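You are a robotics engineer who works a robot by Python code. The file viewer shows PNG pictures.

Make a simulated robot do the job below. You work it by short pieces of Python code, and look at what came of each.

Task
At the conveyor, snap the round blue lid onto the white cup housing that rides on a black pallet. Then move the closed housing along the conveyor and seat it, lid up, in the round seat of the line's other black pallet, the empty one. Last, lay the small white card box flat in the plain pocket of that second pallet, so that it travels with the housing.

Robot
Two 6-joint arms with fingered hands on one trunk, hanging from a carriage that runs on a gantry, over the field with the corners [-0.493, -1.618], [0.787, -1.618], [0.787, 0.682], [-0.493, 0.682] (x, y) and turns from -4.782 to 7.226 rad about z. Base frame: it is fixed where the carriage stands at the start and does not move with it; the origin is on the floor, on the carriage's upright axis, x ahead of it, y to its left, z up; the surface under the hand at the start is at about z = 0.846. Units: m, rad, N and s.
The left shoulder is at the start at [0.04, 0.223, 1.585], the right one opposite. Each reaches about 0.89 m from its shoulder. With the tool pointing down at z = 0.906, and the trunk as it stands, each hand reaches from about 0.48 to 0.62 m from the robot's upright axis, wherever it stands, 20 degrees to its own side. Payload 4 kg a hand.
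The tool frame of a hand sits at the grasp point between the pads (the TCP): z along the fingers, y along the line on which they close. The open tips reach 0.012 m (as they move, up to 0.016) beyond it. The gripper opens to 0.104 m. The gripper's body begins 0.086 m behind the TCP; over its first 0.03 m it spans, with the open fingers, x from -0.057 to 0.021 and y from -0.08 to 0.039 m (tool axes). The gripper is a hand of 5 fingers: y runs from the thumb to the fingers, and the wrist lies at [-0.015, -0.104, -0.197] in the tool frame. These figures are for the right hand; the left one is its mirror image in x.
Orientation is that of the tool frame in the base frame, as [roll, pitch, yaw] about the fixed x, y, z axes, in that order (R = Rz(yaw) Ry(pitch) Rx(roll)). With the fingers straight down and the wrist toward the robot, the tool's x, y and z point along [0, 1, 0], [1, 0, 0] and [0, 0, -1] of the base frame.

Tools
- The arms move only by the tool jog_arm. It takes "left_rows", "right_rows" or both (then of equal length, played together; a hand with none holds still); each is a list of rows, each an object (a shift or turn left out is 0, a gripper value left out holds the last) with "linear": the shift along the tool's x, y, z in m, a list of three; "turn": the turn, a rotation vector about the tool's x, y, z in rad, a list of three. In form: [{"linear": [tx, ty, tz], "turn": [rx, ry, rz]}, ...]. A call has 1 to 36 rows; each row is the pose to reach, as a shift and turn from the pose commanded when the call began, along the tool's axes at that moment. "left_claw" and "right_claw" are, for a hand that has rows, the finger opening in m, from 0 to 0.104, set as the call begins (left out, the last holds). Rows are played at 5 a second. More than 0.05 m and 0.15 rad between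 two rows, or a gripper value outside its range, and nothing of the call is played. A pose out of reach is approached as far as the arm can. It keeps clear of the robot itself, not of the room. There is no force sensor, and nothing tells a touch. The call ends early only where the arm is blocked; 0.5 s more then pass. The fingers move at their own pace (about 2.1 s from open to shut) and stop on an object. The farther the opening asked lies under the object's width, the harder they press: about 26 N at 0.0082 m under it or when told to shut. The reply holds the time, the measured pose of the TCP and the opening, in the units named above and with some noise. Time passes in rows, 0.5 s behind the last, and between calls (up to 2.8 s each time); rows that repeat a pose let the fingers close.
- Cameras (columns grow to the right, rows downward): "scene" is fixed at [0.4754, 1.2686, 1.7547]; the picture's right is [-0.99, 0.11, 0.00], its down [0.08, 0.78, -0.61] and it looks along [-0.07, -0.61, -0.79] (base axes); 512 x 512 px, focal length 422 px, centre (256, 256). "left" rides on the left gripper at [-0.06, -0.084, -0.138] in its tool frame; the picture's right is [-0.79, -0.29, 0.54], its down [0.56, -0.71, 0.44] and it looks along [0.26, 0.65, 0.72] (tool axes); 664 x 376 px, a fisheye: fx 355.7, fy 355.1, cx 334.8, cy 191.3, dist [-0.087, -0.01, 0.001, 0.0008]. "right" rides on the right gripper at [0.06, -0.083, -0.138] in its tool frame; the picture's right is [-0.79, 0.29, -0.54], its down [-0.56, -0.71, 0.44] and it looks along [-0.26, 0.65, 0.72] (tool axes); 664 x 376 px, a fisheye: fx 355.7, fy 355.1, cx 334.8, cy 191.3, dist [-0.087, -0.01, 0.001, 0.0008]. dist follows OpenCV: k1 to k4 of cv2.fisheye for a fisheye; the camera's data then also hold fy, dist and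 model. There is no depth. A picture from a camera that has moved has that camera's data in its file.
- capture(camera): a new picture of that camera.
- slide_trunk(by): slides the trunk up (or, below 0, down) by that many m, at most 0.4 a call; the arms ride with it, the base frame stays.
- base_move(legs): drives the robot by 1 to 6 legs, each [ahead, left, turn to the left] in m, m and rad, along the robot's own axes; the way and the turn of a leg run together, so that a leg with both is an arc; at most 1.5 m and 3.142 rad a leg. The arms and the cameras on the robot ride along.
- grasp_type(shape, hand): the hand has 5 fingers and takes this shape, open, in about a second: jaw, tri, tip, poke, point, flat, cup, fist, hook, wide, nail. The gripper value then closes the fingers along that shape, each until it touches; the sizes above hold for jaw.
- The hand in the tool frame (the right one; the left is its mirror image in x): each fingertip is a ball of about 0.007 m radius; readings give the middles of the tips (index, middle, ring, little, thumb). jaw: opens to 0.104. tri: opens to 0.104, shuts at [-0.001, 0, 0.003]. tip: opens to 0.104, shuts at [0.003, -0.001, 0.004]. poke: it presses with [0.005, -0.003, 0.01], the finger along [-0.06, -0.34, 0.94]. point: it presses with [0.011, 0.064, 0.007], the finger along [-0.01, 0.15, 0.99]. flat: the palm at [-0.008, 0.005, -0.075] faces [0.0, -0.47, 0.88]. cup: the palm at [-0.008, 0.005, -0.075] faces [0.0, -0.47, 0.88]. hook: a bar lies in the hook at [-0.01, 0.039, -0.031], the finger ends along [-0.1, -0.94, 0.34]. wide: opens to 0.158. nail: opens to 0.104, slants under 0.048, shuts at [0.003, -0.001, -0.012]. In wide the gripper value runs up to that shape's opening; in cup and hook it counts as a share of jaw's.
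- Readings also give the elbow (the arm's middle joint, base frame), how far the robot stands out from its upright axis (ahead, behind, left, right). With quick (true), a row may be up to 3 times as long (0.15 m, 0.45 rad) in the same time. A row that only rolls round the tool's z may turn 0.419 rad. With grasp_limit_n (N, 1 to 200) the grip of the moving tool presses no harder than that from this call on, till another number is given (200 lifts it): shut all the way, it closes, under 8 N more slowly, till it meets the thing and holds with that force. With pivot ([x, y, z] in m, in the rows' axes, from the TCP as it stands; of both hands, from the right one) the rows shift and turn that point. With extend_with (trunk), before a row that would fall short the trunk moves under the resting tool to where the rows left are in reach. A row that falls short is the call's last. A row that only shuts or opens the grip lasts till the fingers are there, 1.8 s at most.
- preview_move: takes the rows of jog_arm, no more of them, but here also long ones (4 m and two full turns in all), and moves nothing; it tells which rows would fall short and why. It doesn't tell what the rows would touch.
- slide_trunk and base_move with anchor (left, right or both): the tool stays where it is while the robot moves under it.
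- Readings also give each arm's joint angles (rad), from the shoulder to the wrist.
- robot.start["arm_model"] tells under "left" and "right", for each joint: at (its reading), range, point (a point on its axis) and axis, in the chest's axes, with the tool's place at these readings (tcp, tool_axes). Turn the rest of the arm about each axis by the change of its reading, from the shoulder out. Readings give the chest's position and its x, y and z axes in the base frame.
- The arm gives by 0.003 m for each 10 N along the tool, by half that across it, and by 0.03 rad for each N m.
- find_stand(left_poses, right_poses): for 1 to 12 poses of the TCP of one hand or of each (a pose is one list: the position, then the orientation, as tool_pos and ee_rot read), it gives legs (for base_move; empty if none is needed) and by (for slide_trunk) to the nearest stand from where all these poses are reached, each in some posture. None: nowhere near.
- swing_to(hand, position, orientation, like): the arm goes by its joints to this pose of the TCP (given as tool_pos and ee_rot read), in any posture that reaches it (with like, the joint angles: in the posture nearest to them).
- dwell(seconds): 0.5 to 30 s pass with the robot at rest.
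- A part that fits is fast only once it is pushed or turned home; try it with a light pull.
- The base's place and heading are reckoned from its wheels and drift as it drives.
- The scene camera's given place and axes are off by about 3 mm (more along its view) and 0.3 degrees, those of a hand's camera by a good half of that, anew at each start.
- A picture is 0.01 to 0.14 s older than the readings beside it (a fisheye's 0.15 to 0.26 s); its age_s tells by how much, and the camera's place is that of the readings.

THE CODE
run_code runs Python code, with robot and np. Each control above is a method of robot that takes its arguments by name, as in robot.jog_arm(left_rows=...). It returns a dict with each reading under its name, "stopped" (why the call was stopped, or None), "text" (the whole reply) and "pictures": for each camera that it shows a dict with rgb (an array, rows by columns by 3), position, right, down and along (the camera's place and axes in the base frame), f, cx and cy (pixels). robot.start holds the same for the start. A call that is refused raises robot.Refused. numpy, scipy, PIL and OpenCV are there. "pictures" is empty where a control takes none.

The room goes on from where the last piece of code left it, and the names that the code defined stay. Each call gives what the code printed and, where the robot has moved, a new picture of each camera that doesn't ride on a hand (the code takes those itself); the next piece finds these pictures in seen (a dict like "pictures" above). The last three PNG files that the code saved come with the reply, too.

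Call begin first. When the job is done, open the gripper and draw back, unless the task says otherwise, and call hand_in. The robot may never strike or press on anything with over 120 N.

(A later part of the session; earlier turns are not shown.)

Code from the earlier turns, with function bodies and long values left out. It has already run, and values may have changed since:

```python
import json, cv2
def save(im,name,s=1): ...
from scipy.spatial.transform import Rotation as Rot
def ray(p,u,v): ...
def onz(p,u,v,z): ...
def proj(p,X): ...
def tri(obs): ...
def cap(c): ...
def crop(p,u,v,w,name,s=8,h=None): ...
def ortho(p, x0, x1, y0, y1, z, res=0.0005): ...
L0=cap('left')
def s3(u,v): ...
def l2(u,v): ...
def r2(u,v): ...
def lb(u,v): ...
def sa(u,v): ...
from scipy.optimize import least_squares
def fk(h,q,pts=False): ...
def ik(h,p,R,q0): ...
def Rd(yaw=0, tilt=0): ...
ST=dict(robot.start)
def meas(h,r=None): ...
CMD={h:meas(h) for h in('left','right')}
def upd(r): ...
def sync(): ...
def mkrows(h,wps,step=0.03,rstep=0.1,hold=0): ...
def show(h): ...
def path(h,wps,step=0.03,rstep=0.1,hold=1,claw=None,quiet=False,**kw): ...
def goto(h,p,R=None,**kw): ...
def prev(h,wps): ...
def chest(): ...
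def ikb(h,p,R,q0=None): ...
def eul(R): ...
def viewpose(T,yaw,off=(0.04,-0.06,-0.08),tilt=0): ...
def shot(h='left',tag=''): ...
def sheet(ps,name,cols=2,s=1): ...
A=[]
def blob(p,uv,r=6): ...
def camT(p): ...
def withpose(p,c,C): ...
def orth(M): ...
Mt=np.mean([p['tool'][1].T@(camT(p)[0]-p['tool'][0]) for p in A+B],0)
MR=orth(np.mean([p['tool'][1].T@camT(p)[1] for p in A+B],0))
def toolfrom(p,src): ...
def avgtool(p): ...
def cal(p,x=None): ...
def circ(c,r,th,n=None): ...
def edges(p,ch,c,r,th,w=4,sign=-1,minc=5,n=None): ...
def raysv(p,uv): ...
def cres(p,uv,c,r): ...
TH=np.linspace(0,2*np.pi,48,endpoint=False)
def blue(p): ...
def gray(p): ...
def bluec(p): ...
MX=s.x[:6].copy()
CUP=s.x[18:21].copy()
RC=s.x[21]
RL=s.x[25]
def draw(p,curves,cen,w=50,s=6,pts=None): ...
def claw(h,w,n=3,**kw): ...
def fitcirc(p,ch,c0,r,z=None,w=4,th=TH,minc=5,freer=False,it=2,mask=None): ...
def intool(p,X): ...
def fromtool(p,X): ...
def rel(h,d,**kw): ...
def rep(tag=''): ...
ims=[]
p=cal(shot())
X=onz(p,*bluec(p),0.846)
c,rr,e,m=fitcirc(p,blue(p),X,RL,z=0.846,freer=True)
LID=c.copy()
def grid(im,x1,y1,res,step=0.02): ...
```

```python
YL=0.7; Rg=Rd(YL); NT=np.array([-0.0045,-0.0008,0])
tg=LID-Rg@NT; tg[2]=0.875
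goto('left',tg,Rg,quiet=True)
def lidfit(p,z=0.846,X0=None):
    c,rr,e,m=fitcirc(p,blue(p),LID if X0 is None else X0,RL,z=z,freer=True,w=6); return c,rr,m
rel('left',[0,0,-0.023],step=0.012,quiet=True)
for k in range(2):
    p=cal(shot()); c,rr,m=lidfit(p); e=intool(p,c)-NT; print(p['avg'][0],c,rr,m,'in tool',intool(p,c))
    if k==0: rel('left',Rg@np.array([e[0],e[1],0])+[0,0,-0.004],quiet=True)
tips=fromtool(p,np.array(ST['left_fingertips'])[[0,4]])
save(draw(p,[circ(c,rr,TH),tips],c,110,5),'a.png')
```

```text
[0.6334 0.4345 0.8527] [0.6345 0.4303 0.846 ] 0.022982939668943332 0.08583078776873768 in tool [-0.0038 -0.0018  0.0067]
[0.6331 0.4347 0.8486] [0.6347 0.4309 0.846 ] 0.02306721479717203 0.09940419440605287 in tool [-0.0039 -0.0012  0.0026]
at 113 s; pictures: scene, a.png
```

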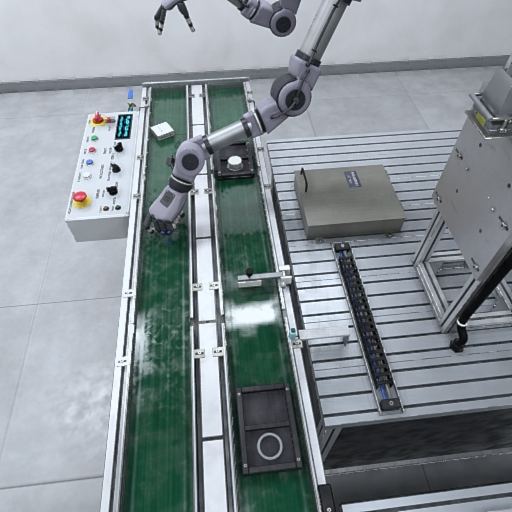

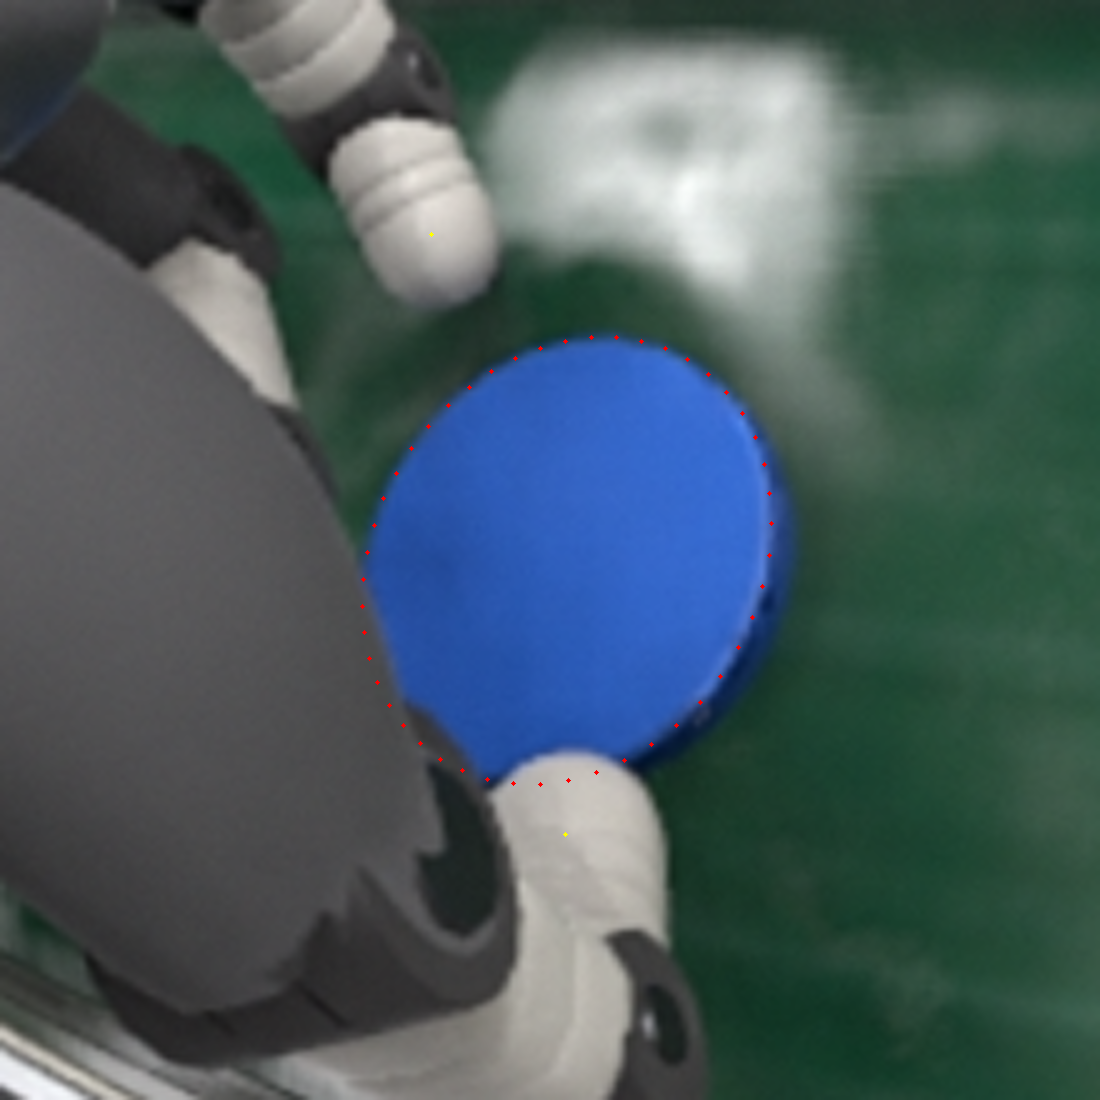

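```python
rel('left',[0,0,-0.004],quiet=True)
for i in range(7):
    p=cal(shot()); c,rr,m=lidfit(p)
    dz=p['avg'][0][2]-CMD['left'][0][2]
    print('cmd z %.4f'%CMD['left'][0][2],p['avg'][0],'dz %.1f'%(dz*1000),c,'r %.4f'%rr,'in tool',intool(p,c),np.array(ST['left_fingertips'])[[0,4]].tolist(),ST['left_grip_width'])
    if dz>0.0028: break
    if i<6: rel('left',[0,0,-0.0015],quiet=True)
tips=fromtool(p,np.array(ST['left_fingertips'])[[0,4]])
save(draw(p,[circ(c,rr,TH),tips],c,110,5),'a.png')
```

```text
cmd z 0.8440 [0.6328 0.4345 0.8444] dz 0.4 [0.6348 0.4309 0.846 ] r 0.0231 in tool [-0.0041 -0.0008 -0.0016] [[-0.0089, 0.0314, -0.0095], [-0.0016, -0.034, -0.0118]] 0.0509
cmd z 0.8425 [0.632  0.435  0.8433] dz 0.8 [0.634  0.4314 0.846 ] r 0.0231 in tool [-0.004  -0.0008 -0.0027] [[-0.0089, 0.0314, -0.0095], [-0.0016, -0.034, -0.0118]] 0.0509
cmd z 0.8410 [0.6324 0.434  0.8413] dz 0.3 [0.6343 0.43   0.846 ] r 0.0230 in tool [-0.0043 -0.0011 -0.0047] [[-0.0089, 0.0314, -0.0095], [-0.0016, -0.034, -0.0118]] 0.0509
cmd z 0.8395 [0.6324 0.4348 0.8414] dz 1.9 [0.6345 0.4316 0.846 ] r 0.0233 in tool [-0.0038 -0.0004 -0.0046] [[-0.0089, 0.0314, -0.0095], [-0.0016, -0.034, -0.0118]] 0.0509
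cmd z 0.8380 [0.6329 0.4344 0.8398] dz 1.8 [0.6345 0.4305 0.846 ] r 0.0231 in tool [-0.0041 -0.0013 -0.0062] [[-0.0083, 0.0309, -0.0105], [0.0007, -0.034, -0.0107]] 0.0508
cmd z 0.8365 [0.633  0.4349 0.8395] dz 3.0 [0.634  0.4307 0.846 ] r 0.0231 in tool [-0.0039 -0.0019 -0.0065] [[-0.0083, 0.0309, -0.0105], [0.0005, -0.0326, -0.0113]] 0.0508
at 120 s; pictures: scene, a.png
```

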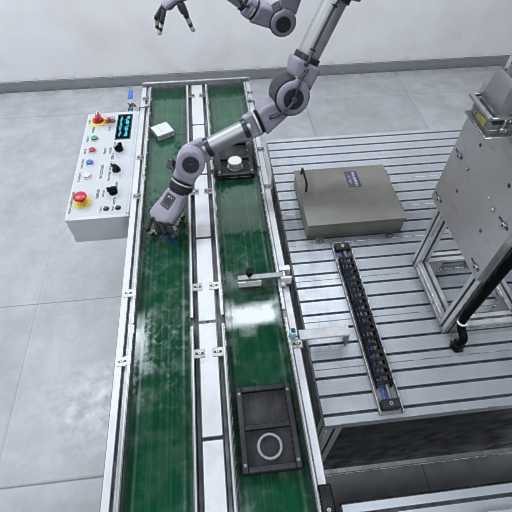

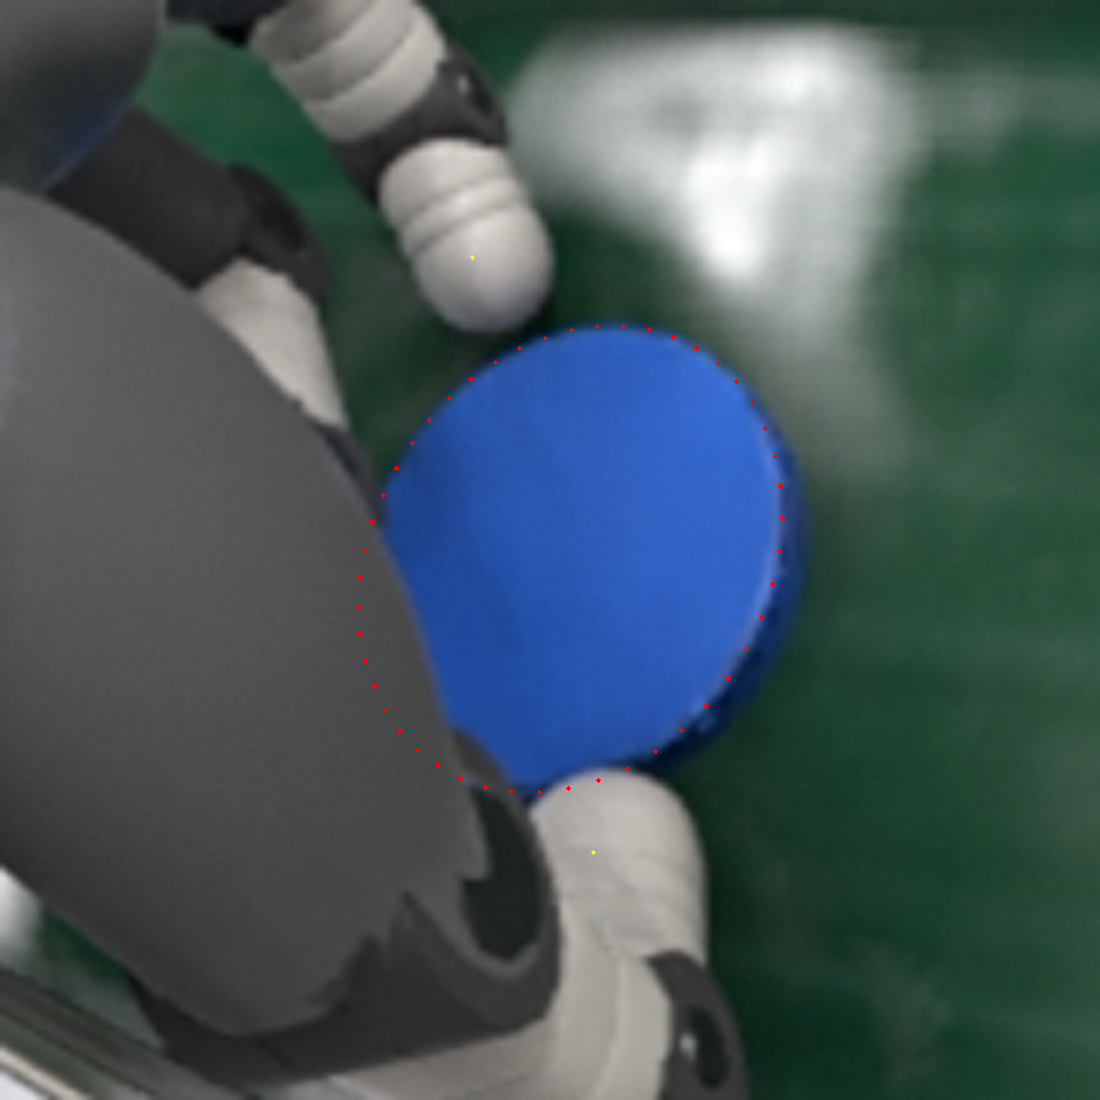

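```python
def st(tag):
    p=cal(shot()); print(tag,'cmd z %.4f'%CMD['left'][0][2],p['avg'][0],np.array(ST['left_fingertips'])[[0,4]].tolist(),ST['left_grip_width']); return p
def handcrop(p,s=4): return cv2.resize(p['rgb'][170:376,270:476],None,fx=s,fy=s,interpolation=cv2.INTER_CUBIC)
claw('left',0.0,n=5,grasp_limit_n=5)
p1=st('closed')
rel('left',[0,0,0.016],step=0.008,quiet=True)
p2=st('lifted')
sheet([handcrop(p1),handcrop(p2)],'a.png')
```

```text
closed cmd z 0.8365 [0.6317 0.4346 0.8372] [[-0.0077, 0.0275, -0.0124], [0.0002, -0.0286, -0.0122]] 0.0418
lifted cmd z 0.8525 [0.6317 0.4343 0.8535] [[-0.0077, 0.0275, -0.0124], [-0.0015, -0.0264, -0.0126]] 0.0406
at 123 s; pictures: scene, a.png
```

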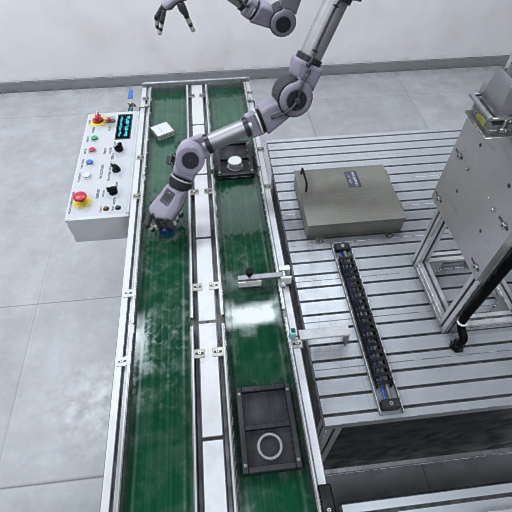

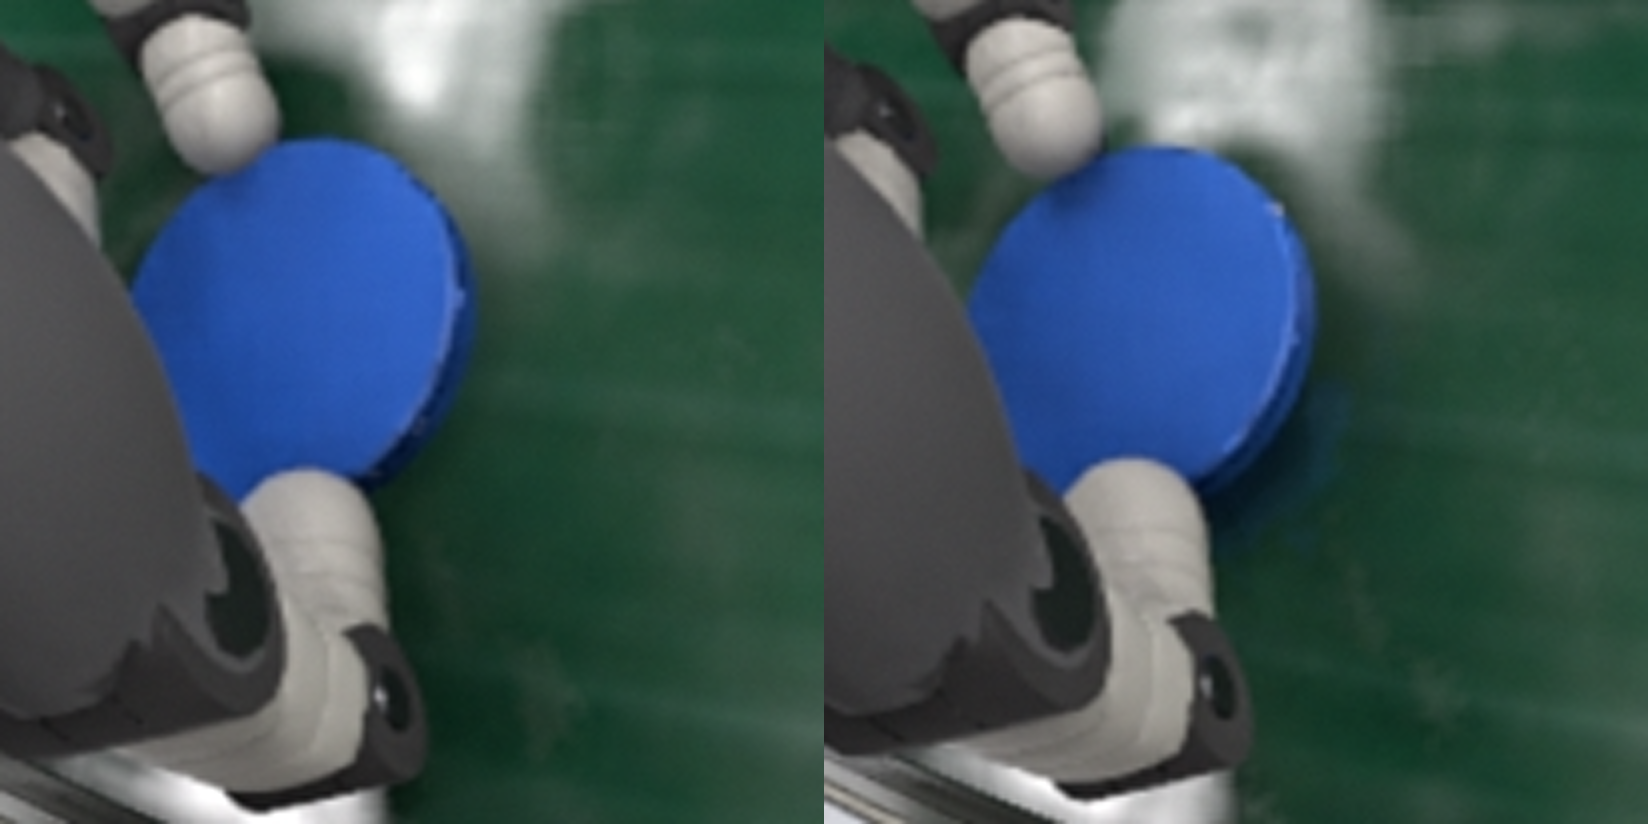

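```python
def toolcam(p):
    # camera expressed in the tool frame
    return withpose(p,Mt+MX[:3],Rot.from_rotvec(MX[3:6]).as_matrix()@MR)
def cres_n(p,uv,c,r,n):
    D=raysv(p,uv); o=p['position']; P=o+D*(((c-o)@n)/(D@n))[:,None]
    return np.linalg.norm(P-c,axis=1)-r
def lidpose(p,c0=(-0.004,-0.001,-0.007),n0=(0,0),r=0.0231,prior=0.15):
    q=toolcam(p); x=np.r_[c0,n0]; ch=blue(p); th=np.linspace(0,2*np.pi,96,endpoint=False)
    im=p['rgb'].astype(int)
    for k in range(3):
        n=np.r_[x[3:],1.]; n/=np.linalg.norm(n)
        e=edges(q,ch,x[:3],r,th,w=5 if k==0 else 2,n=n,minc=6)
        # drop edges against the hand (grey just outside)
        cc=proj(q,x[:3]); o=e+(e-cc)/np.linalg.norm(e-cc,axis=1)[:,None]*3; px=im[np.clip(o[:,1].round().astype(int),0,375),o[:,0].round().astype(int)]
        hand=(px[:,0]>=px[:,1]-3)&(px[:,0]>=px[:,2]-12)
        if p.get('keepall'): hand[:]=False
        e=e[~hand]
        def f(y):
            n=np.r_[y[3:],1.]; n/=np.linalg.norm(n); return np.r_[cres_n(q,e,y[:3],r,n)*1000,y[3:]/prior*0.1]
        s=least_squares(f,x,loss='cauchy',f_scale=0.15,x_scale=[1e-3]*3+[.03]*2); x=s.x
    n=np.r_[x[3:],1.]; n/=np.linalg.norm(n)
    return x,np.median(np.abs(s.fun)),len(e),draw(q,[circ(x[:3],r,TH,n)],x[:3],70,5,pts=e)
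ims=[]
for q in (p,p1,p2):
    x,m,k,im=lidpose(q); print(x,m,k); ims.append(im)
rel('left',[0,0,0.056],step=0.008,quiet=True)
p3=st('high'); x,m,k,im=lidpose(p3); print(x,m,k); ims.append(im)
sheet(ims,'a.png')
```

```text
[-0.0034 -0.0004 -0.0043  0.0203  0.0119] 0.05398953757146732 63
[-0.0042 -0.0001 -0.0081  0.0034  0.0046] 0.036570843948631124 52
[-0.0049  0.0002 -0.0051  0.0246 -0.0003] 0.07727529097382481 54
high cmd z 0.9085 [0.6314 0.4345 0.9088] [[-0.0077, 0.0275, -0.0124], [-0.0015, -0.0264, -0.0126]] 0.0406
[-0.0047  0.0005 -0.0044  0.0365  0.0087] 0.057283655917438406 48
at 125 s; pictures: scene, a.png
```

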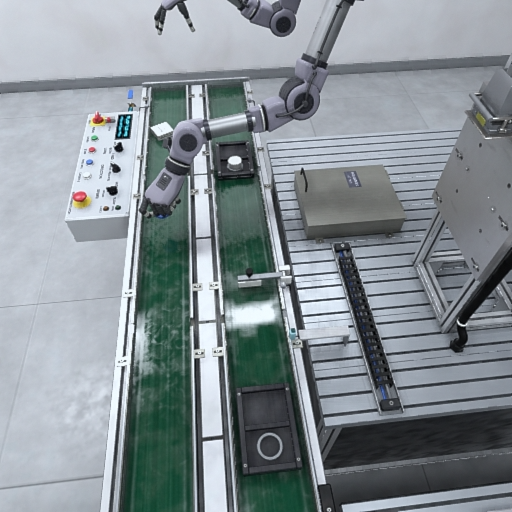

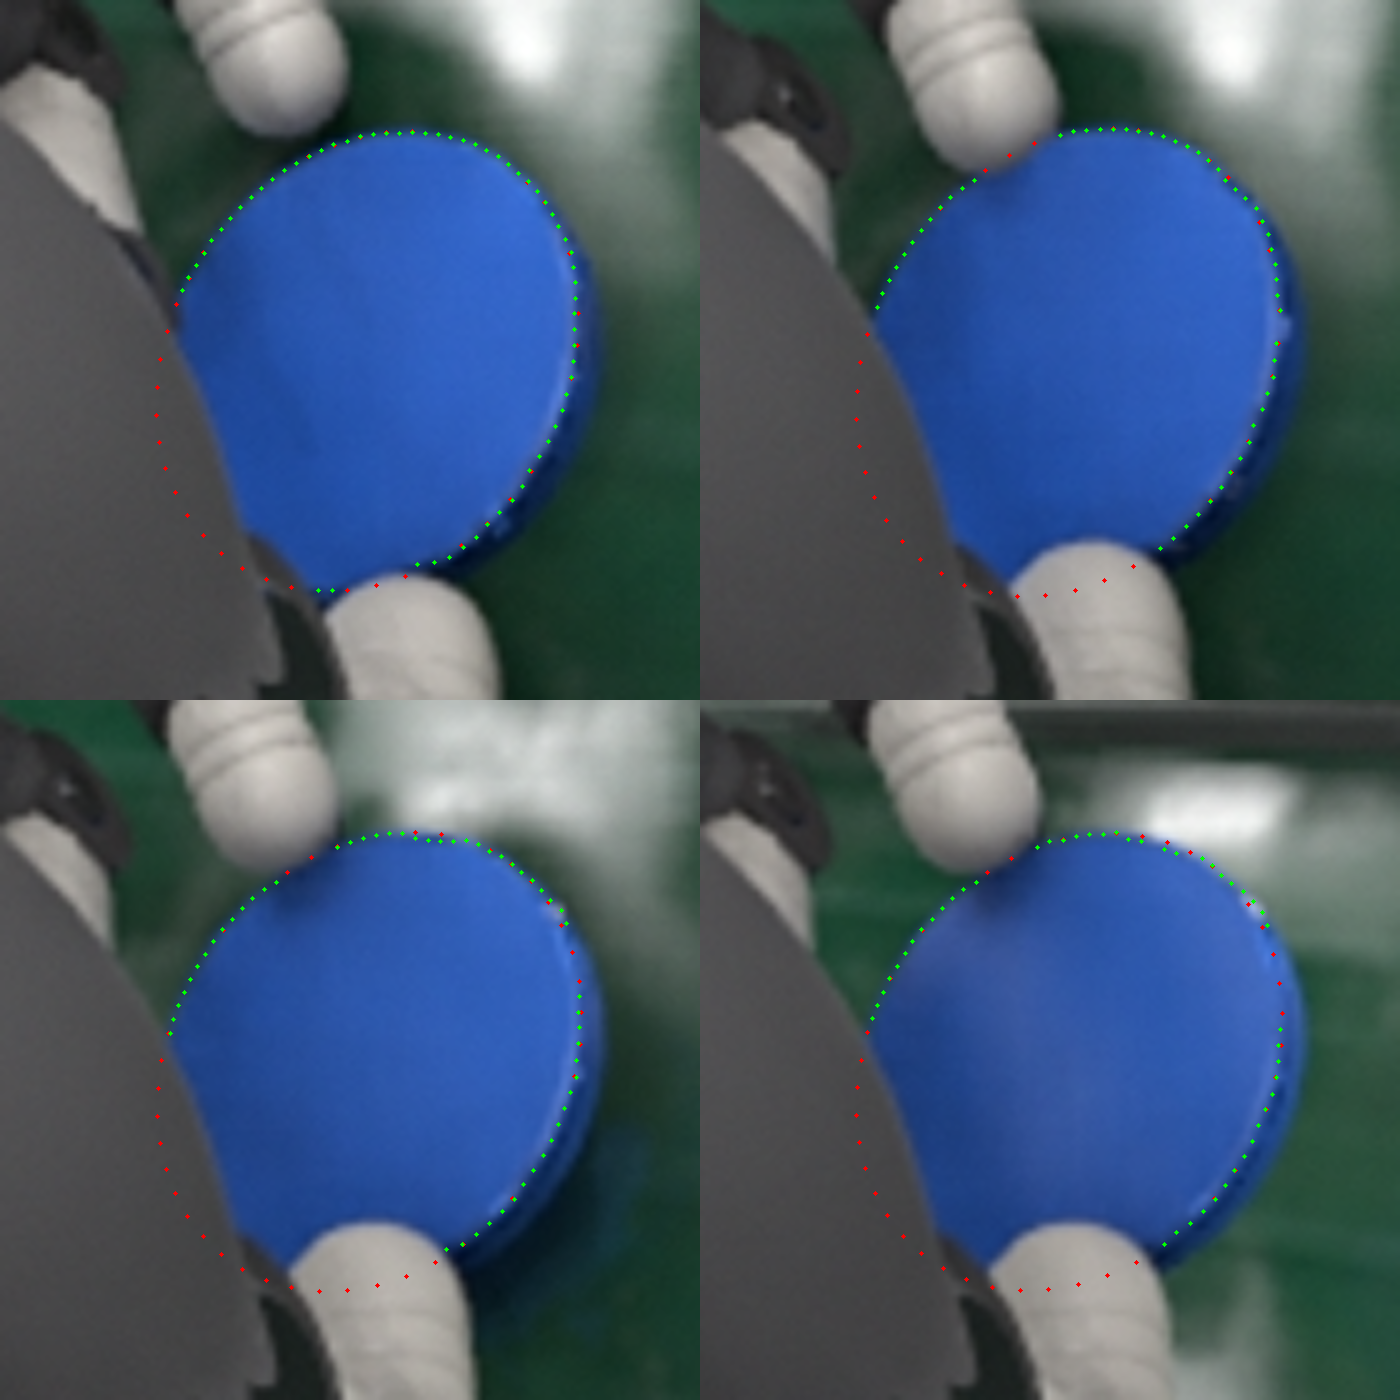

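```python
YC=0.2; Rc=Rd(YC); LT=np.array([-0.005,0.0,-0.0058])
above=CUP-Rc@LT
print(ikb('left',above,Rc))
hov=above+Rc@np.array([0.045,0.0,0])+[0,0,0.02]
path('left',[([0.60,0.40,0.925],Rd(0.6)),([hov[0],hov[1],0.925],Rc),(hov,Rc)],step=0.02,rstep=0.05)
p=st('hover'); x,m,k,im=lidpose(p); print(x,m,k)
c,rr,e,m=fitcirc(p,gray(p),CUP,RC,z=CUP[2],freer=True); print(c,rr,m,fitcirc(p,gray(p),CUP,RC)[0])
save(draw(p,[circ(c,rr,TH),circ(fromtool(p,LT),RL,TH)],(c+fromtool(p,LT))/2,110,5),'a.png')
```

```text
(array([-0.4264, -0.1092,  0.    ,  1.9427, -0.2247, -0.8786,  0.2086]), np.float64(5.291219624490488e-13), np.float64(0.2922149343280418), np.float64(0.11984223003380816))
left pos [0.4071 0.2482 0.8963] err mm [-0.   1.2  0.7] rot err [0.003 0.    0.002] grip 0.0404 q [-0.471, 0.073, 0.0, 2.028, -0.113, -0.93, 0.293] elbow [-0.0091, 0.1912, 1.1148] chest [0.0801, -0.0599, 1.4365]
hover cmd z 0.8956 [0.407  0.2485 0.8964] [[-0.0088, 0.0275, -0.0111], [0.0003, -0.0269, -0.014]] 0.0404
[-0.0029  0.0061  0.0029  0.0602  0.0127] 0.06074175281468516 37
[0.4166 0.1984 0.8814] 0.021238352961197086 0.12983377255293416 [0.4172 0.1985 0.8803]
at 130 s; pictures: scene, a.png
```

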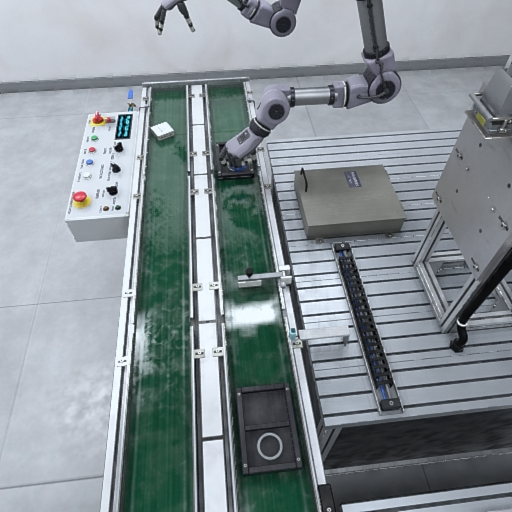

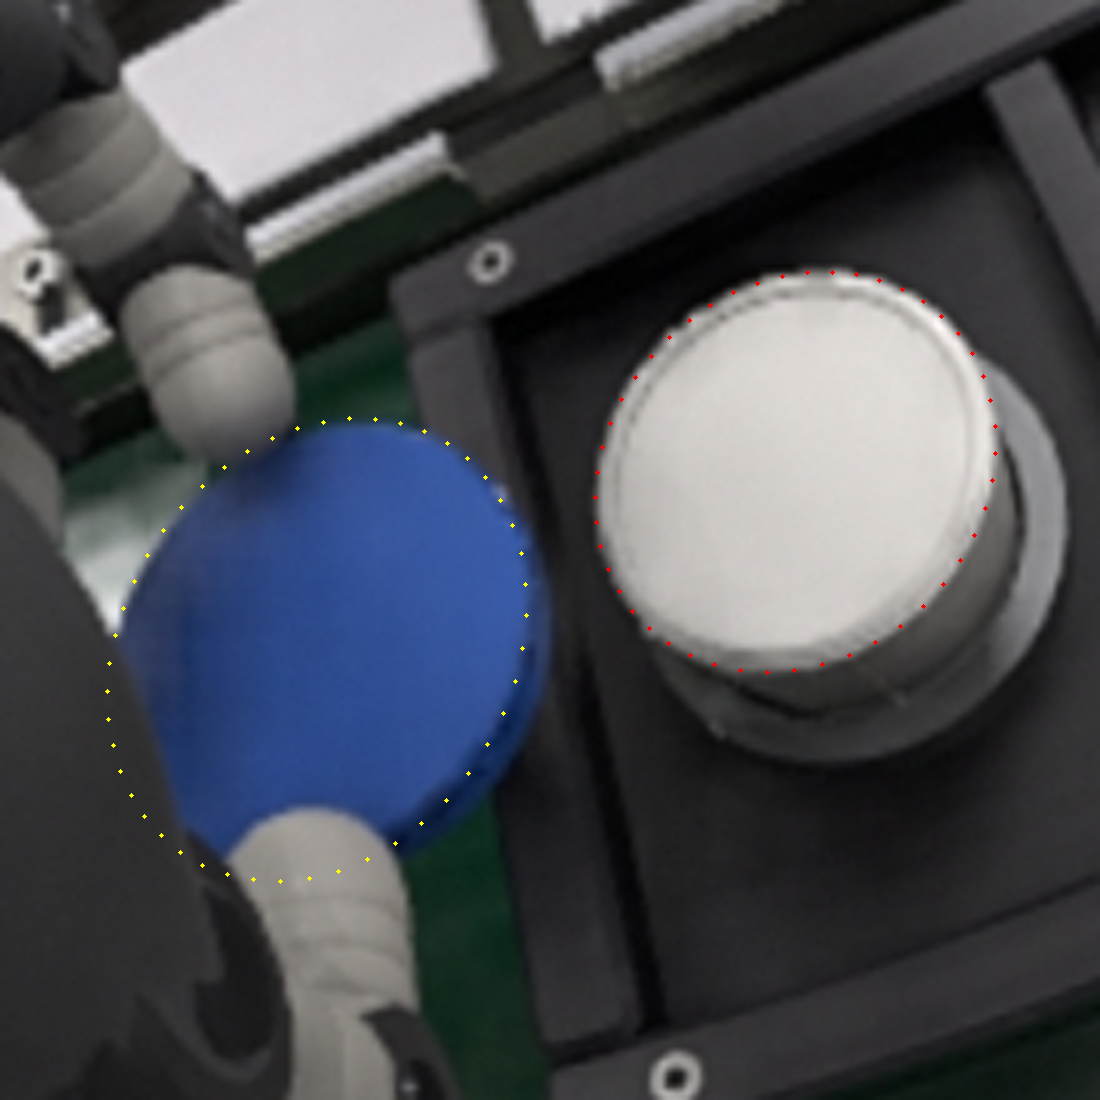

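```python
Rm=np.array([[-0.7888,-0.558,-0.2577],[0.2881,-0.706,0.6469],[-0.543,0.436,0.7177]]); Rt=np.array([0.06,-0.083,-0.138])
def vcam(h,t,R):
    return withpose(L0,t+R@(Rt if h=='right' else Mt),R@(Rm if h=='right' else MR))
res=[]
for yaw in (0.9,1.2,1.5,1.8):
  for tilt in (0.2,0.5,0.7):
    for (x,y) in ((0.45,0.0),(0.52,0.02),(0.58,0.04),(0.5,-0.05),(0.4,-0.05),(0.58,0.1)):
        t=np.array([x,y,0.91]);R=Rd(yaw,tilt); v=vcam('right',t,R); uv=proj(v,CUP); D=CUP-v['position']
        if not(40<uv[0]<320 and 20<uv[1]<300): continue
        q,e,m,sv=ikb('right',t,R)
        if e<1e-4: print(yaw,tilt,x,y,uv.round(),'dist %.2f elev %.0f'%(np.linalg.norm(D),np.degrees(np.arcsin(-D[2]/np.linalg.norm(D)))),q.round(2),round(m,2),round(sv,3))
```

```text
0.9 0.5 0.5 -0.05 [123.  56.] dist 0.34 elev 19 [-0.19 -0.36  0.    1.78  0.72 -1.04 -1.29] 0.04 0.116
0.9 0.7 0.52 0.02 [89. 99.] dist 0.28 elev 17 [-0.14 -0.4   0.    1.59  0.98 -0.9  -1.54] 0.0 0.097
0.9 0.7 0.5 -0.05 [106.  82.] dist 0.34 elev 14 [-0.21 -0.23  0.    1.72  1.11 -0.94 -1.48] 0.17 0.096
0.9 0.7 0.4 -0.05 [182. 120.] dist 0.38 elev 12 [-0.48 -0.27  0.    1.92  1.16 -0.98 -1.6 ] 0.13 0.096
1.2 0.5 0.58 0.04 [97. 68.] dist 0.29 elev 22 [ 0.23 -0.38  0.    1.27  0.75 -1.12 -1.41] 0.02 0.105
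1.2 0.5 0.5 -0.05 [184.  74.] dist 0.37 elev 17 [-0.05 -0.24  0.    1.68  0.86 -1.28 -1.37] 0.16 0.121
1.2 0.5 0.4 -0.05 [260. 116.] dist 0.39 elev 16 [-0.34 -0.31  0.    1.93  0.84 -1.33 -1.45] 0.09 0.115
1.2 0.7 0.45 0.0 [202. 144.] dist 0.34 elev 14 [-0.19 -0.29  0.    1.69  1.07 -1.23 -1.57] 0.11 0.112
1.2 0.7 0.52 0.02 [141. 114.] dist 0.31 elev 15 [ 0.02 -0.29  0.    1.46  1.07 -1.16 -1.56] 0.11 0.104
1.2 0.7 0.58 0.04 [84. 87.] dist 0.29 elev 16 [ 0.23 -0.29  0.    1.2   1.1  -1.08 -1.6 ] 0.11 0.086
1.2 0.7 0.5 -0.05 [163. 107.] dist 0.38 elev 12 [-0.05 -0.13  0.    1.59  1.21 -1.2  -1.52] 0.27 0.107
1.2 0.7 0.4 -0.05 [236. 151.] dist 0.40 elev 12 [-0.33 -0.16  0.    1.84  1.2  -1.24 -1.57] 0.24 0.11
1.2 0.7 0.58 0.1 [ 62. 104.] dist 0.24 elev 20 [ 0.28 -0.39  0.    1.07  1.04 -0.99 -1.65] 0.01 0.075
1.5 0.2 0.5 -0.05 [280.  49.] dist 0.38 elev 23 [ 0.12 -0.36  0.    1.57  0.48 -1.6  -1.43] 0.04 0.132
1.5 0.5 0.45 0.0 [274. 140.] dist 0.35 elev 18 [-0.03 -0.35  0.    1.62  0.8  -1.53 -1.53] 0.05 0.125
1.5 0.5 0.52 0.02 [212. 106.] dist 0.33 elev 19 [ 0.2  -0.33  0.    1.35  0.82 -1.44 -1.52] 0.07 0.111
1.5 0.5 0.58 0.04 [156.  78.] dist 0.33 elev 20 [ 0.43 -0.31  0.    1.01  0.88 -1.31 -1.57] 0.09 0.077
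1.5 0.5 0.5 -0.05 [243. 102.] dist 0.40 elev 16 [ 0.11 -0.18  0.    1.51  0.96 -1.52 -1.49] 0.22 0.122
1.5 0.5 0.4 -0.05 [314. 151.] dist 0.41 elev 16 [-0.18 -0.24  0.    1.81  0.91 -1.58 -1.52] 0.16 0.123
1.5 0.5 0.58 0.1 [125.  91.] dist 0.27 elev 24 [ 0.51 -0.4   0.    0.84  0.83 -1.19 -1.6 ] 0.0 0.06
1.5 0.7 0.45 0.0 [252. 172.] dist 0.36 elev 13 [-0.01 -0.23  0.    1.52  1.12 -1.48 -1.61] 0.17 0.116
1.5 0.7 0.52 0.02 [191. 137.] dist 0.34 elev 14 [ 0.22 -0.23  0.    1.23  1.13 -1.4  -1.64] 0.17 0.093
1.5 0.7 0.58 0.04 [138. 106.] dist 0.33 elev 14 [ 0.49 -0.23  0.    0.83  1.19 -1.3  -1.76] 0.18 0.052
1.5 0.7 0.5 -0.05 [218. 137.] dist 0.40 elev 12 [ 0.14 -0.09  0.    1.38  1.26 -1.47 -1.6 ] 0.31 0.105
1.5 0.7 0.4 -0.05 [289. 185.] dist 0.41 elev 11 [-0.16 -0.12  0.    1.7   1.23 -1.51 -1.59] 0.28 0.123
1.5 0.7 0.58 0.1 [112. 112.] dist 0.27 elev 17 [ 0.59 -0.31  0.    0.6   1.19 -1.18 -1.85] 0.09 0.027
1.8 0.2 0.58 0.04 [245.  50.] dist 0.34 elev 26 [ 0.65 -0.4   0.    0.74  0.54 -1.43 -1.63] 0.0 0.053
1.8 0.5 0.52 0.02 [264. 132.] dist 0.35 elev 18 [ 0.4  -0.3   0.    1.06  0.87 -1.61 -1.69] 0.11 0.082
1.8 0.5 0.5 -0.05 [298. 136.] dist 0.42 elev 15 [ 0.3  -0.18  0.    1.27  0.97 -1.73 -1.65] 0.23 0.102
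1.8 0.7 0.45 0.0 [299. 204.] dist 0.37 elev 13 [ 0.19 -0.22  0.    1.28  1.11 -1.71 -1.7 ] 0.18 0.1
1.8 0.7 0.52 0.02 [241. 165.] dist 0.36 elev 13 [ 0.49 -0.21  0.    0.84  1.14 -1.6  -1.82] 0.19 0.053
1.8 0.7 0.5 -0.05 [272. 172.] dist 0.42 elev 11 [ 0.36 -0.1   0.    1.07  1.23 -1.72 -1.75] 0.29 0.077
at 130 s; pictures: none, as the robot has not moved
```

```python
RV=(np.array([0.53,-0.03,0.925]),Rd(0.95,0.65))
print(ikb('right',*RV))
w=[([0.53,-0.22,1.0],Rd(0.8,0.6)),([0.53,-0.08,0.96],RV[1]),RV]
rows,_=mkrows('right',w,0.05,0.15); t=robot.preview_move(right_rows=rows)['text']; print(t)
if 'fall short' not in t:
    path('right',w,claw=0.02,step=0.03)
    q=shot('right'); save(q['rgb'],'a.png',2)
    u,v=proj(q,CUP+[0,0.02,0.005]); crop(q,u,v,60,'b.png',10,45)
```

```text
(array([-0.1044, -0.2979,  0.    ,  1.6824,  0.9463, -1.0083, -1.389 ]), np.float64(9.638339705987541e-09), np.float64(0.10352306766850489), np.float64(0.10582680333275515))
right hand would fall short: row 11, 12 (row 11: the arm would meet the robot's body; short by 0.019 m and 0.0 rad; another posture of the arm reaches the last pose; with extend_with the robot looks for a place from which the rows are in reach)
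right fingertips at the last pose, as now bent (base frame): [[0.548, 0.016, 0.959], [0.566, 0.005, 0.958], [0.581, -0.009, 0.961], [0.593, -0.035, 0.973], [0.502, -0.066, 0.889]]
at 130 s; pictures: scene
```

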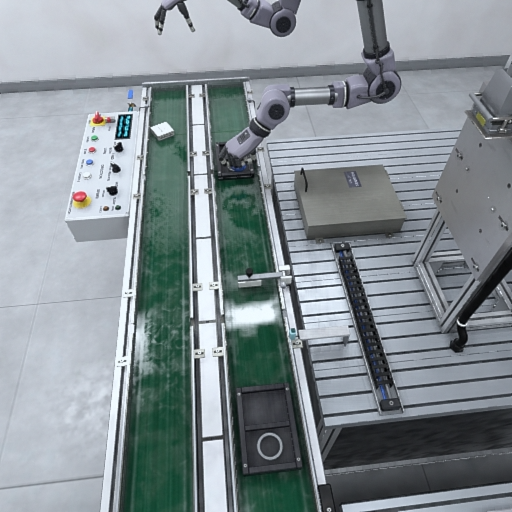

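```python
for pos,y,tl in (([0.54,-0.03,0.93],1.2,0.72),([0.53,-0.05,0.93],1.15,0.72),([0.53,-0.07,0.93],1.0,0.7)):
    RV=(np.array(pos),Rd(y,tl))
    w=[([0.53,-0.22,1.0],Rd(0.8,0.6)),([0.53,-0.10,0.96],RV[1]),RV]
    rows,_=mkrows('right',w,0.05,0.15); t=robot.preview_move(right_rows=rows)['text']; print(pos,t)
    if 'fall short' not in t:
        path('right',w,claw=0.02,step=0.03)
        q=shot('right'); save(q['rgb'],'a.png',2)
        u,v=proj(q,CUP+[0,0.02,0.005]); crop(q,u,v,60,'b.png',10,45)
        break
```

```text
[0.54, -0.03, 0.93] every row is in reach
right fingertips at the last pose, as now bent (base frame): [[0.545, 0.017, 0.967], [0.565, 0.011, 0.967], [0.584, 0.001, 0.97], [0.601, -0.022, 0.981], [0.523, -0.069, 0.89]]
right pos [ 0.539  -0.0288  0.9301] err mm [-1.   1.2  0.1] rot err [0.002 0.006 0.   ] grip 0.0199 q [0.051, -0.175, 0.0, 1.524, 1.176, -1.203, -1.48] elbow [0.1697, -0.2244, 1.0986] chest [0.0801, -0.0601, 1.4365]
b.png origin 65 63 scale 10
at 135 s; pictures: scene, a.png, b.png
```

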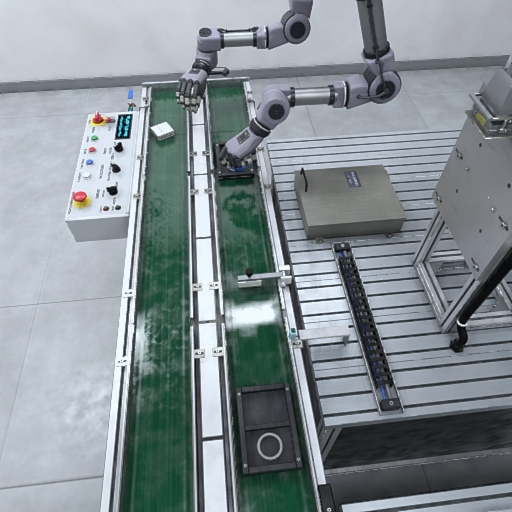

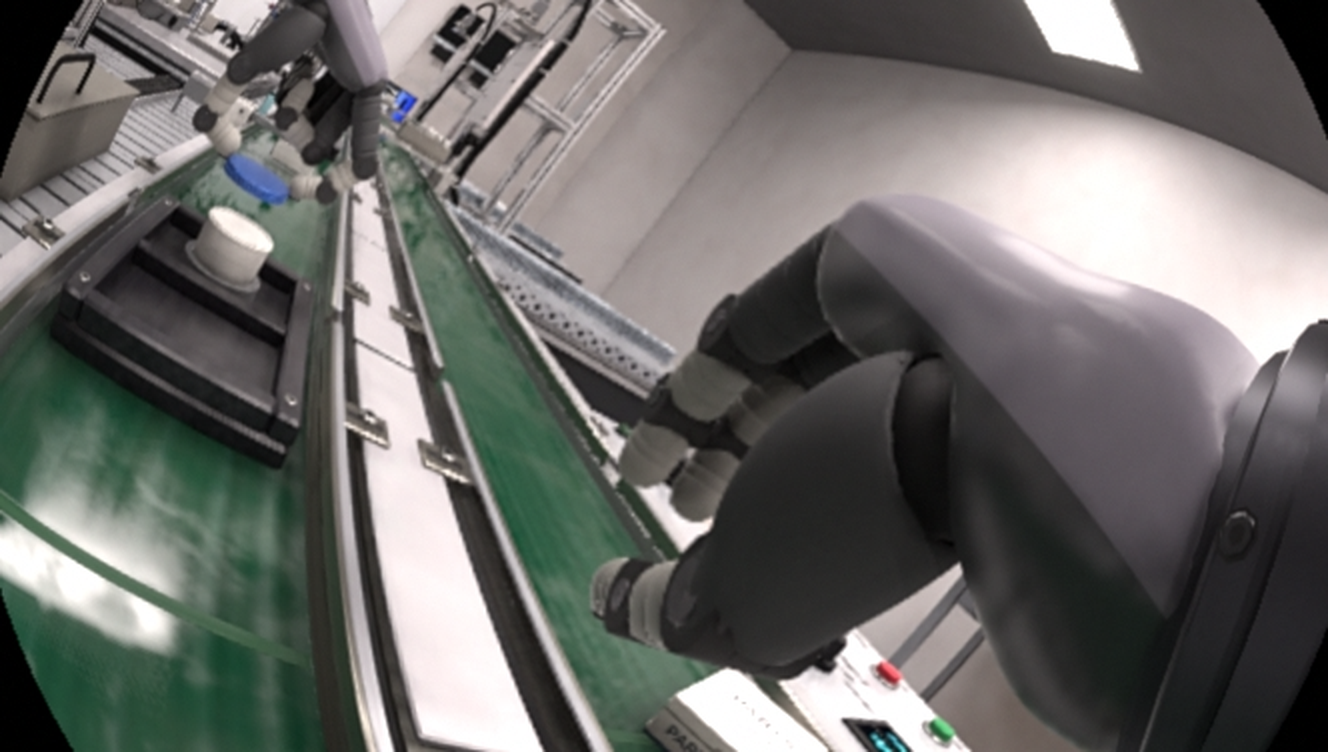

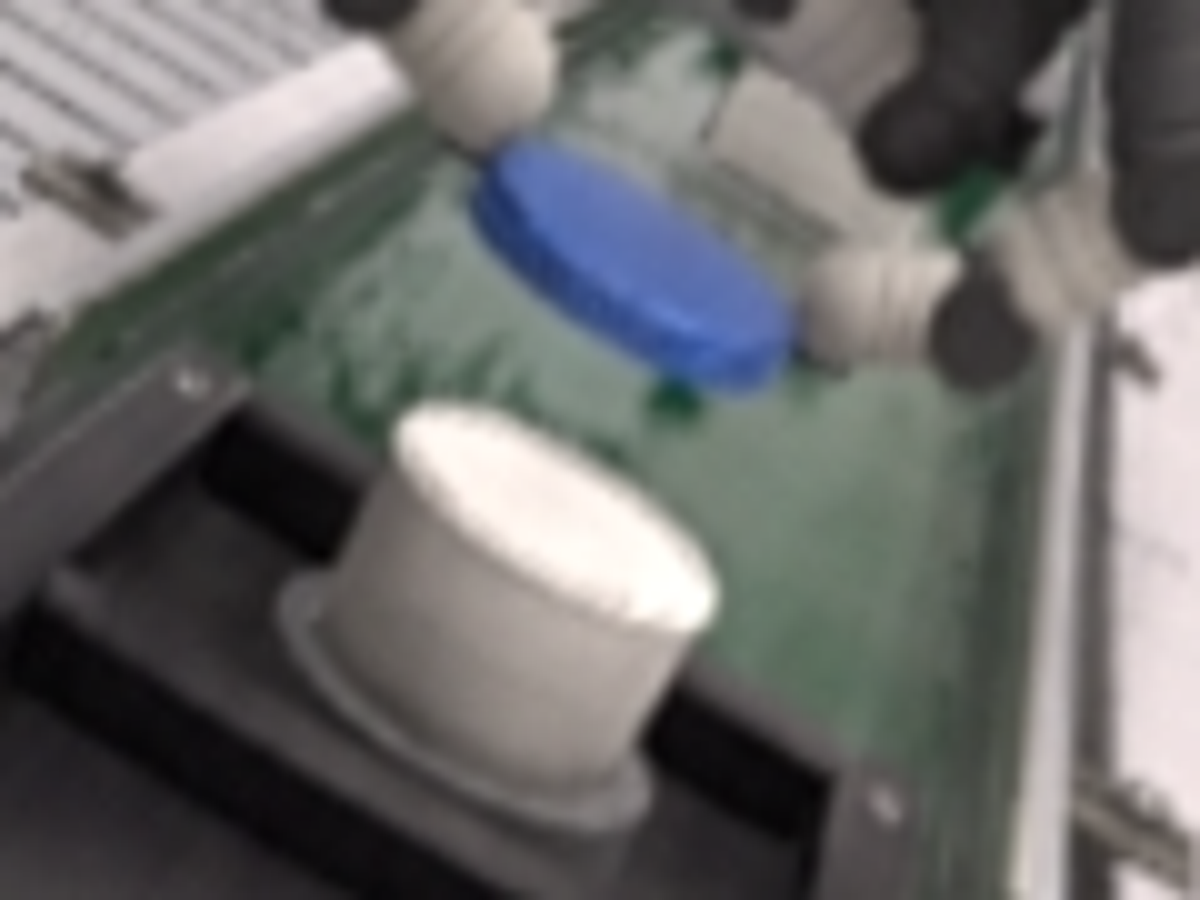

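```python
def rect(p,T,half=0.05,n=700,curves=(),hh=None):
    a=np.array(T)-p['position']; d=np.linalg.norm(a); a/=d; r=np.cross(a,[0,0,1.]); r/=np.linalg.norm(r); dn=np.cross(a,r)
    m=n if hh is None else int(n*hh/half); s=2*half/n
    U,V=np.meshgrid((np.arange(n)-n/2)*s,(np.arange(m)-m/2)*s)
    uv=proj(p,np.array(T)+U[...,None]*r+V[...,None]*dn).astype(np.float32)
    im=cv2.remap(p['rgb'],uv[...,0],uv[...,1],cv2.INTER_CUBIC)
    for k,C in enumerate(curves):
        D=C-p['position']; D=D/(D@a)[:,None]*d
        for x,y in zip(D@r/s+n/2,D@dn/s+m/2): cv2.circle(im,(int(round(x)),int(round(y))),2,[(255,0,0),(255,255,0),(0,255,255),(255,0,255)][k%4],-1)
    return im
CUP=np.array([0.4168,0.1982,0.8812]); LT=np.array([-0.0052,0.0,-0.0052])
off=p['avg'][0]-CMD['left'][0]; print(off)
tg=CUP-Rc@LT+[0,0,0.013]-[0.0005,0.0009,0.0008]
path('left',[([tg[0],tg[1],CMD['left'][0][2]],Rc),(tg,Rc)],step=0.012)
pl=st('above'); pr=shot('right')
lidw=fromtool(pl,LT); print('lid top',lidw,'minus cup',(lidw-CUP)*1000)
sheet([rect(pl,CUP,0.05,700,[circ(CUP,RC,TH),circ(lidw,RL,TH)]),rect(pr,CUP,0.05,700,[circ(CUP,RC,TH),circ(lidw,RL,TH)])],'a.png')
save(rect(pr,CUP,0.05,1000,hh=0.035),'b.png')
```

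```text
[-0.0002  0.0015  0.0008]
left pos [0.417  0.2024 0.8888] err mm [1.7 0.  0.6] rot err [0.003 0.001 0.002] grip 0.0404 q [-0.429, -0.115, 0.0, 1.99, -0.225, -0.92, 0.195] elbow [0.0055, 0.1198, 1.1143] chest [0.0801, -0.06, 1.4365]
above cmd z 0.8882 [0.4162 0.203  0.8887] [[-0.0077, 0.027, -0.0122], [-0.0004, -0.0275, -0.0128]] 0.0404
lid top [0.4173 0.1979 0.8939] minus cup [ 0.4635 -0.3057 12.7183]
at 137 s; pictures: scene, a.png, b.png
```

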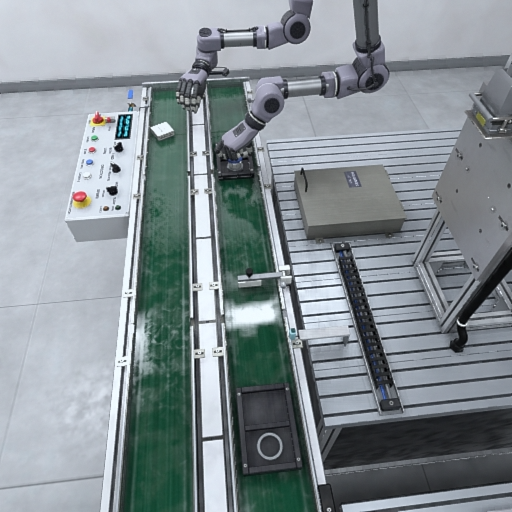

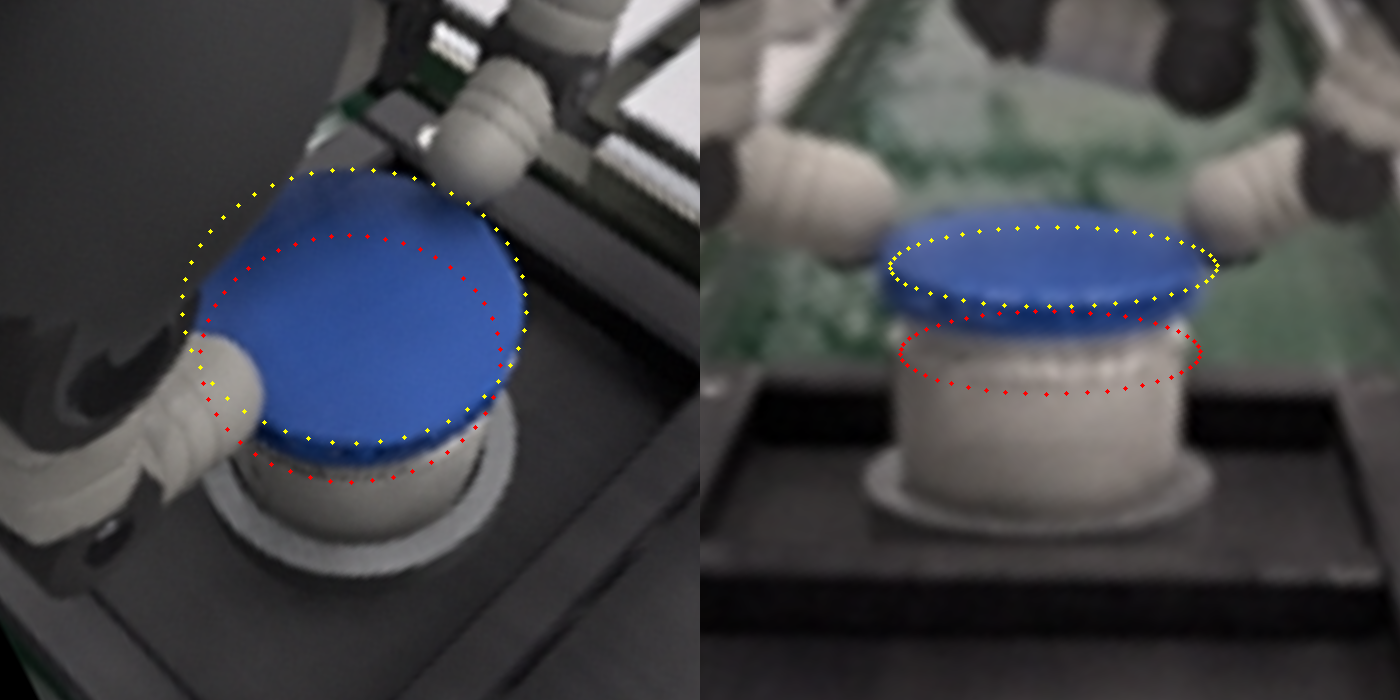

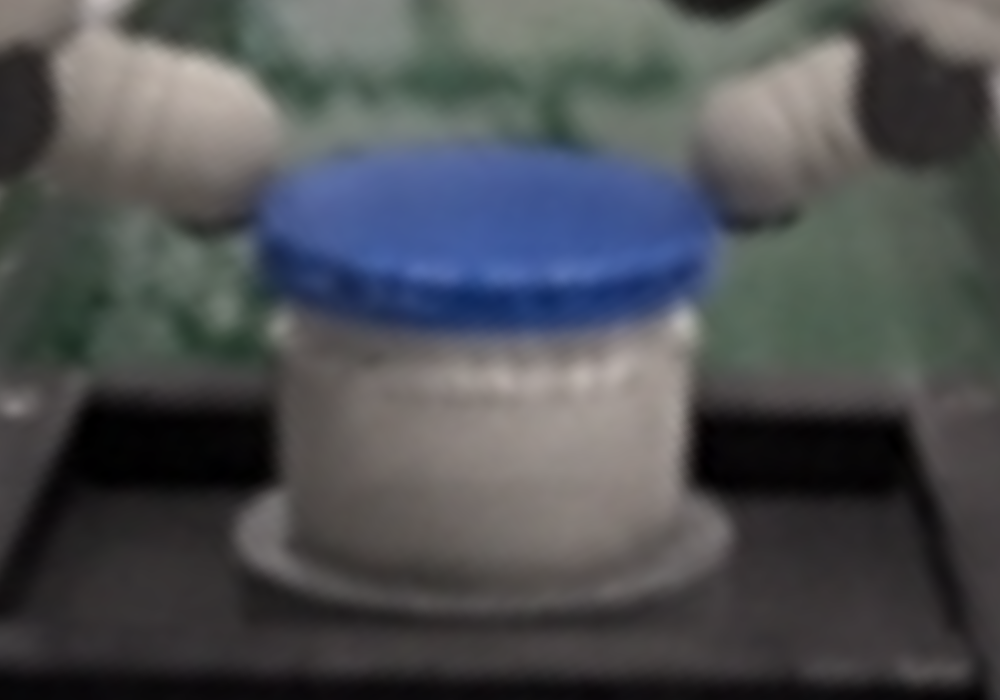

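```python
Rc2=Rc@Rot.from_rotvec([0,-0.045,0]).as_matrix()
pc=CMD['left'][0]+Rc@LT
goto('left',pc-Rc2@LT+[-0.0003,0,-0.003],Rc2,quiet=True)
ims=[]
for i in range(3):
    pl=cal(shot()); pr=cap('right'); lidw=fromtool(pl,LT)
    print('cmd z %.4f'%CMD['left'][0][2],'dz %.1f'%((pl['avg'][0][2]-CMD['left'][0][2])*1000),'lid-cup',((lidw-CUP)*1000).round(1),ST['left_grip_width'])
    ims+= [rect(pl,CUP,0.04,640,[circ(lidw,RL,TH)],hh=0.03),rect(pr,CUP,0.04,640,hh=0.03)]
    if i<2: rel('left',[0,0,-0.002],quiet=True)
sheet(ims,'a.png')
```

```text
cmd z 0.8850 dz 1.2 lid-cup [ 0.2  1.3 10.4] 0.0404
cmd z 0.8830 dz 0.6 lid-cup [-0.1  0.8  7.8] 0.0404
cmd z 0.8810 dz 1.1 lid-cup [0.2 0.9 6.3] 0.0404
at 140 s; pictures: scene, a.png
```

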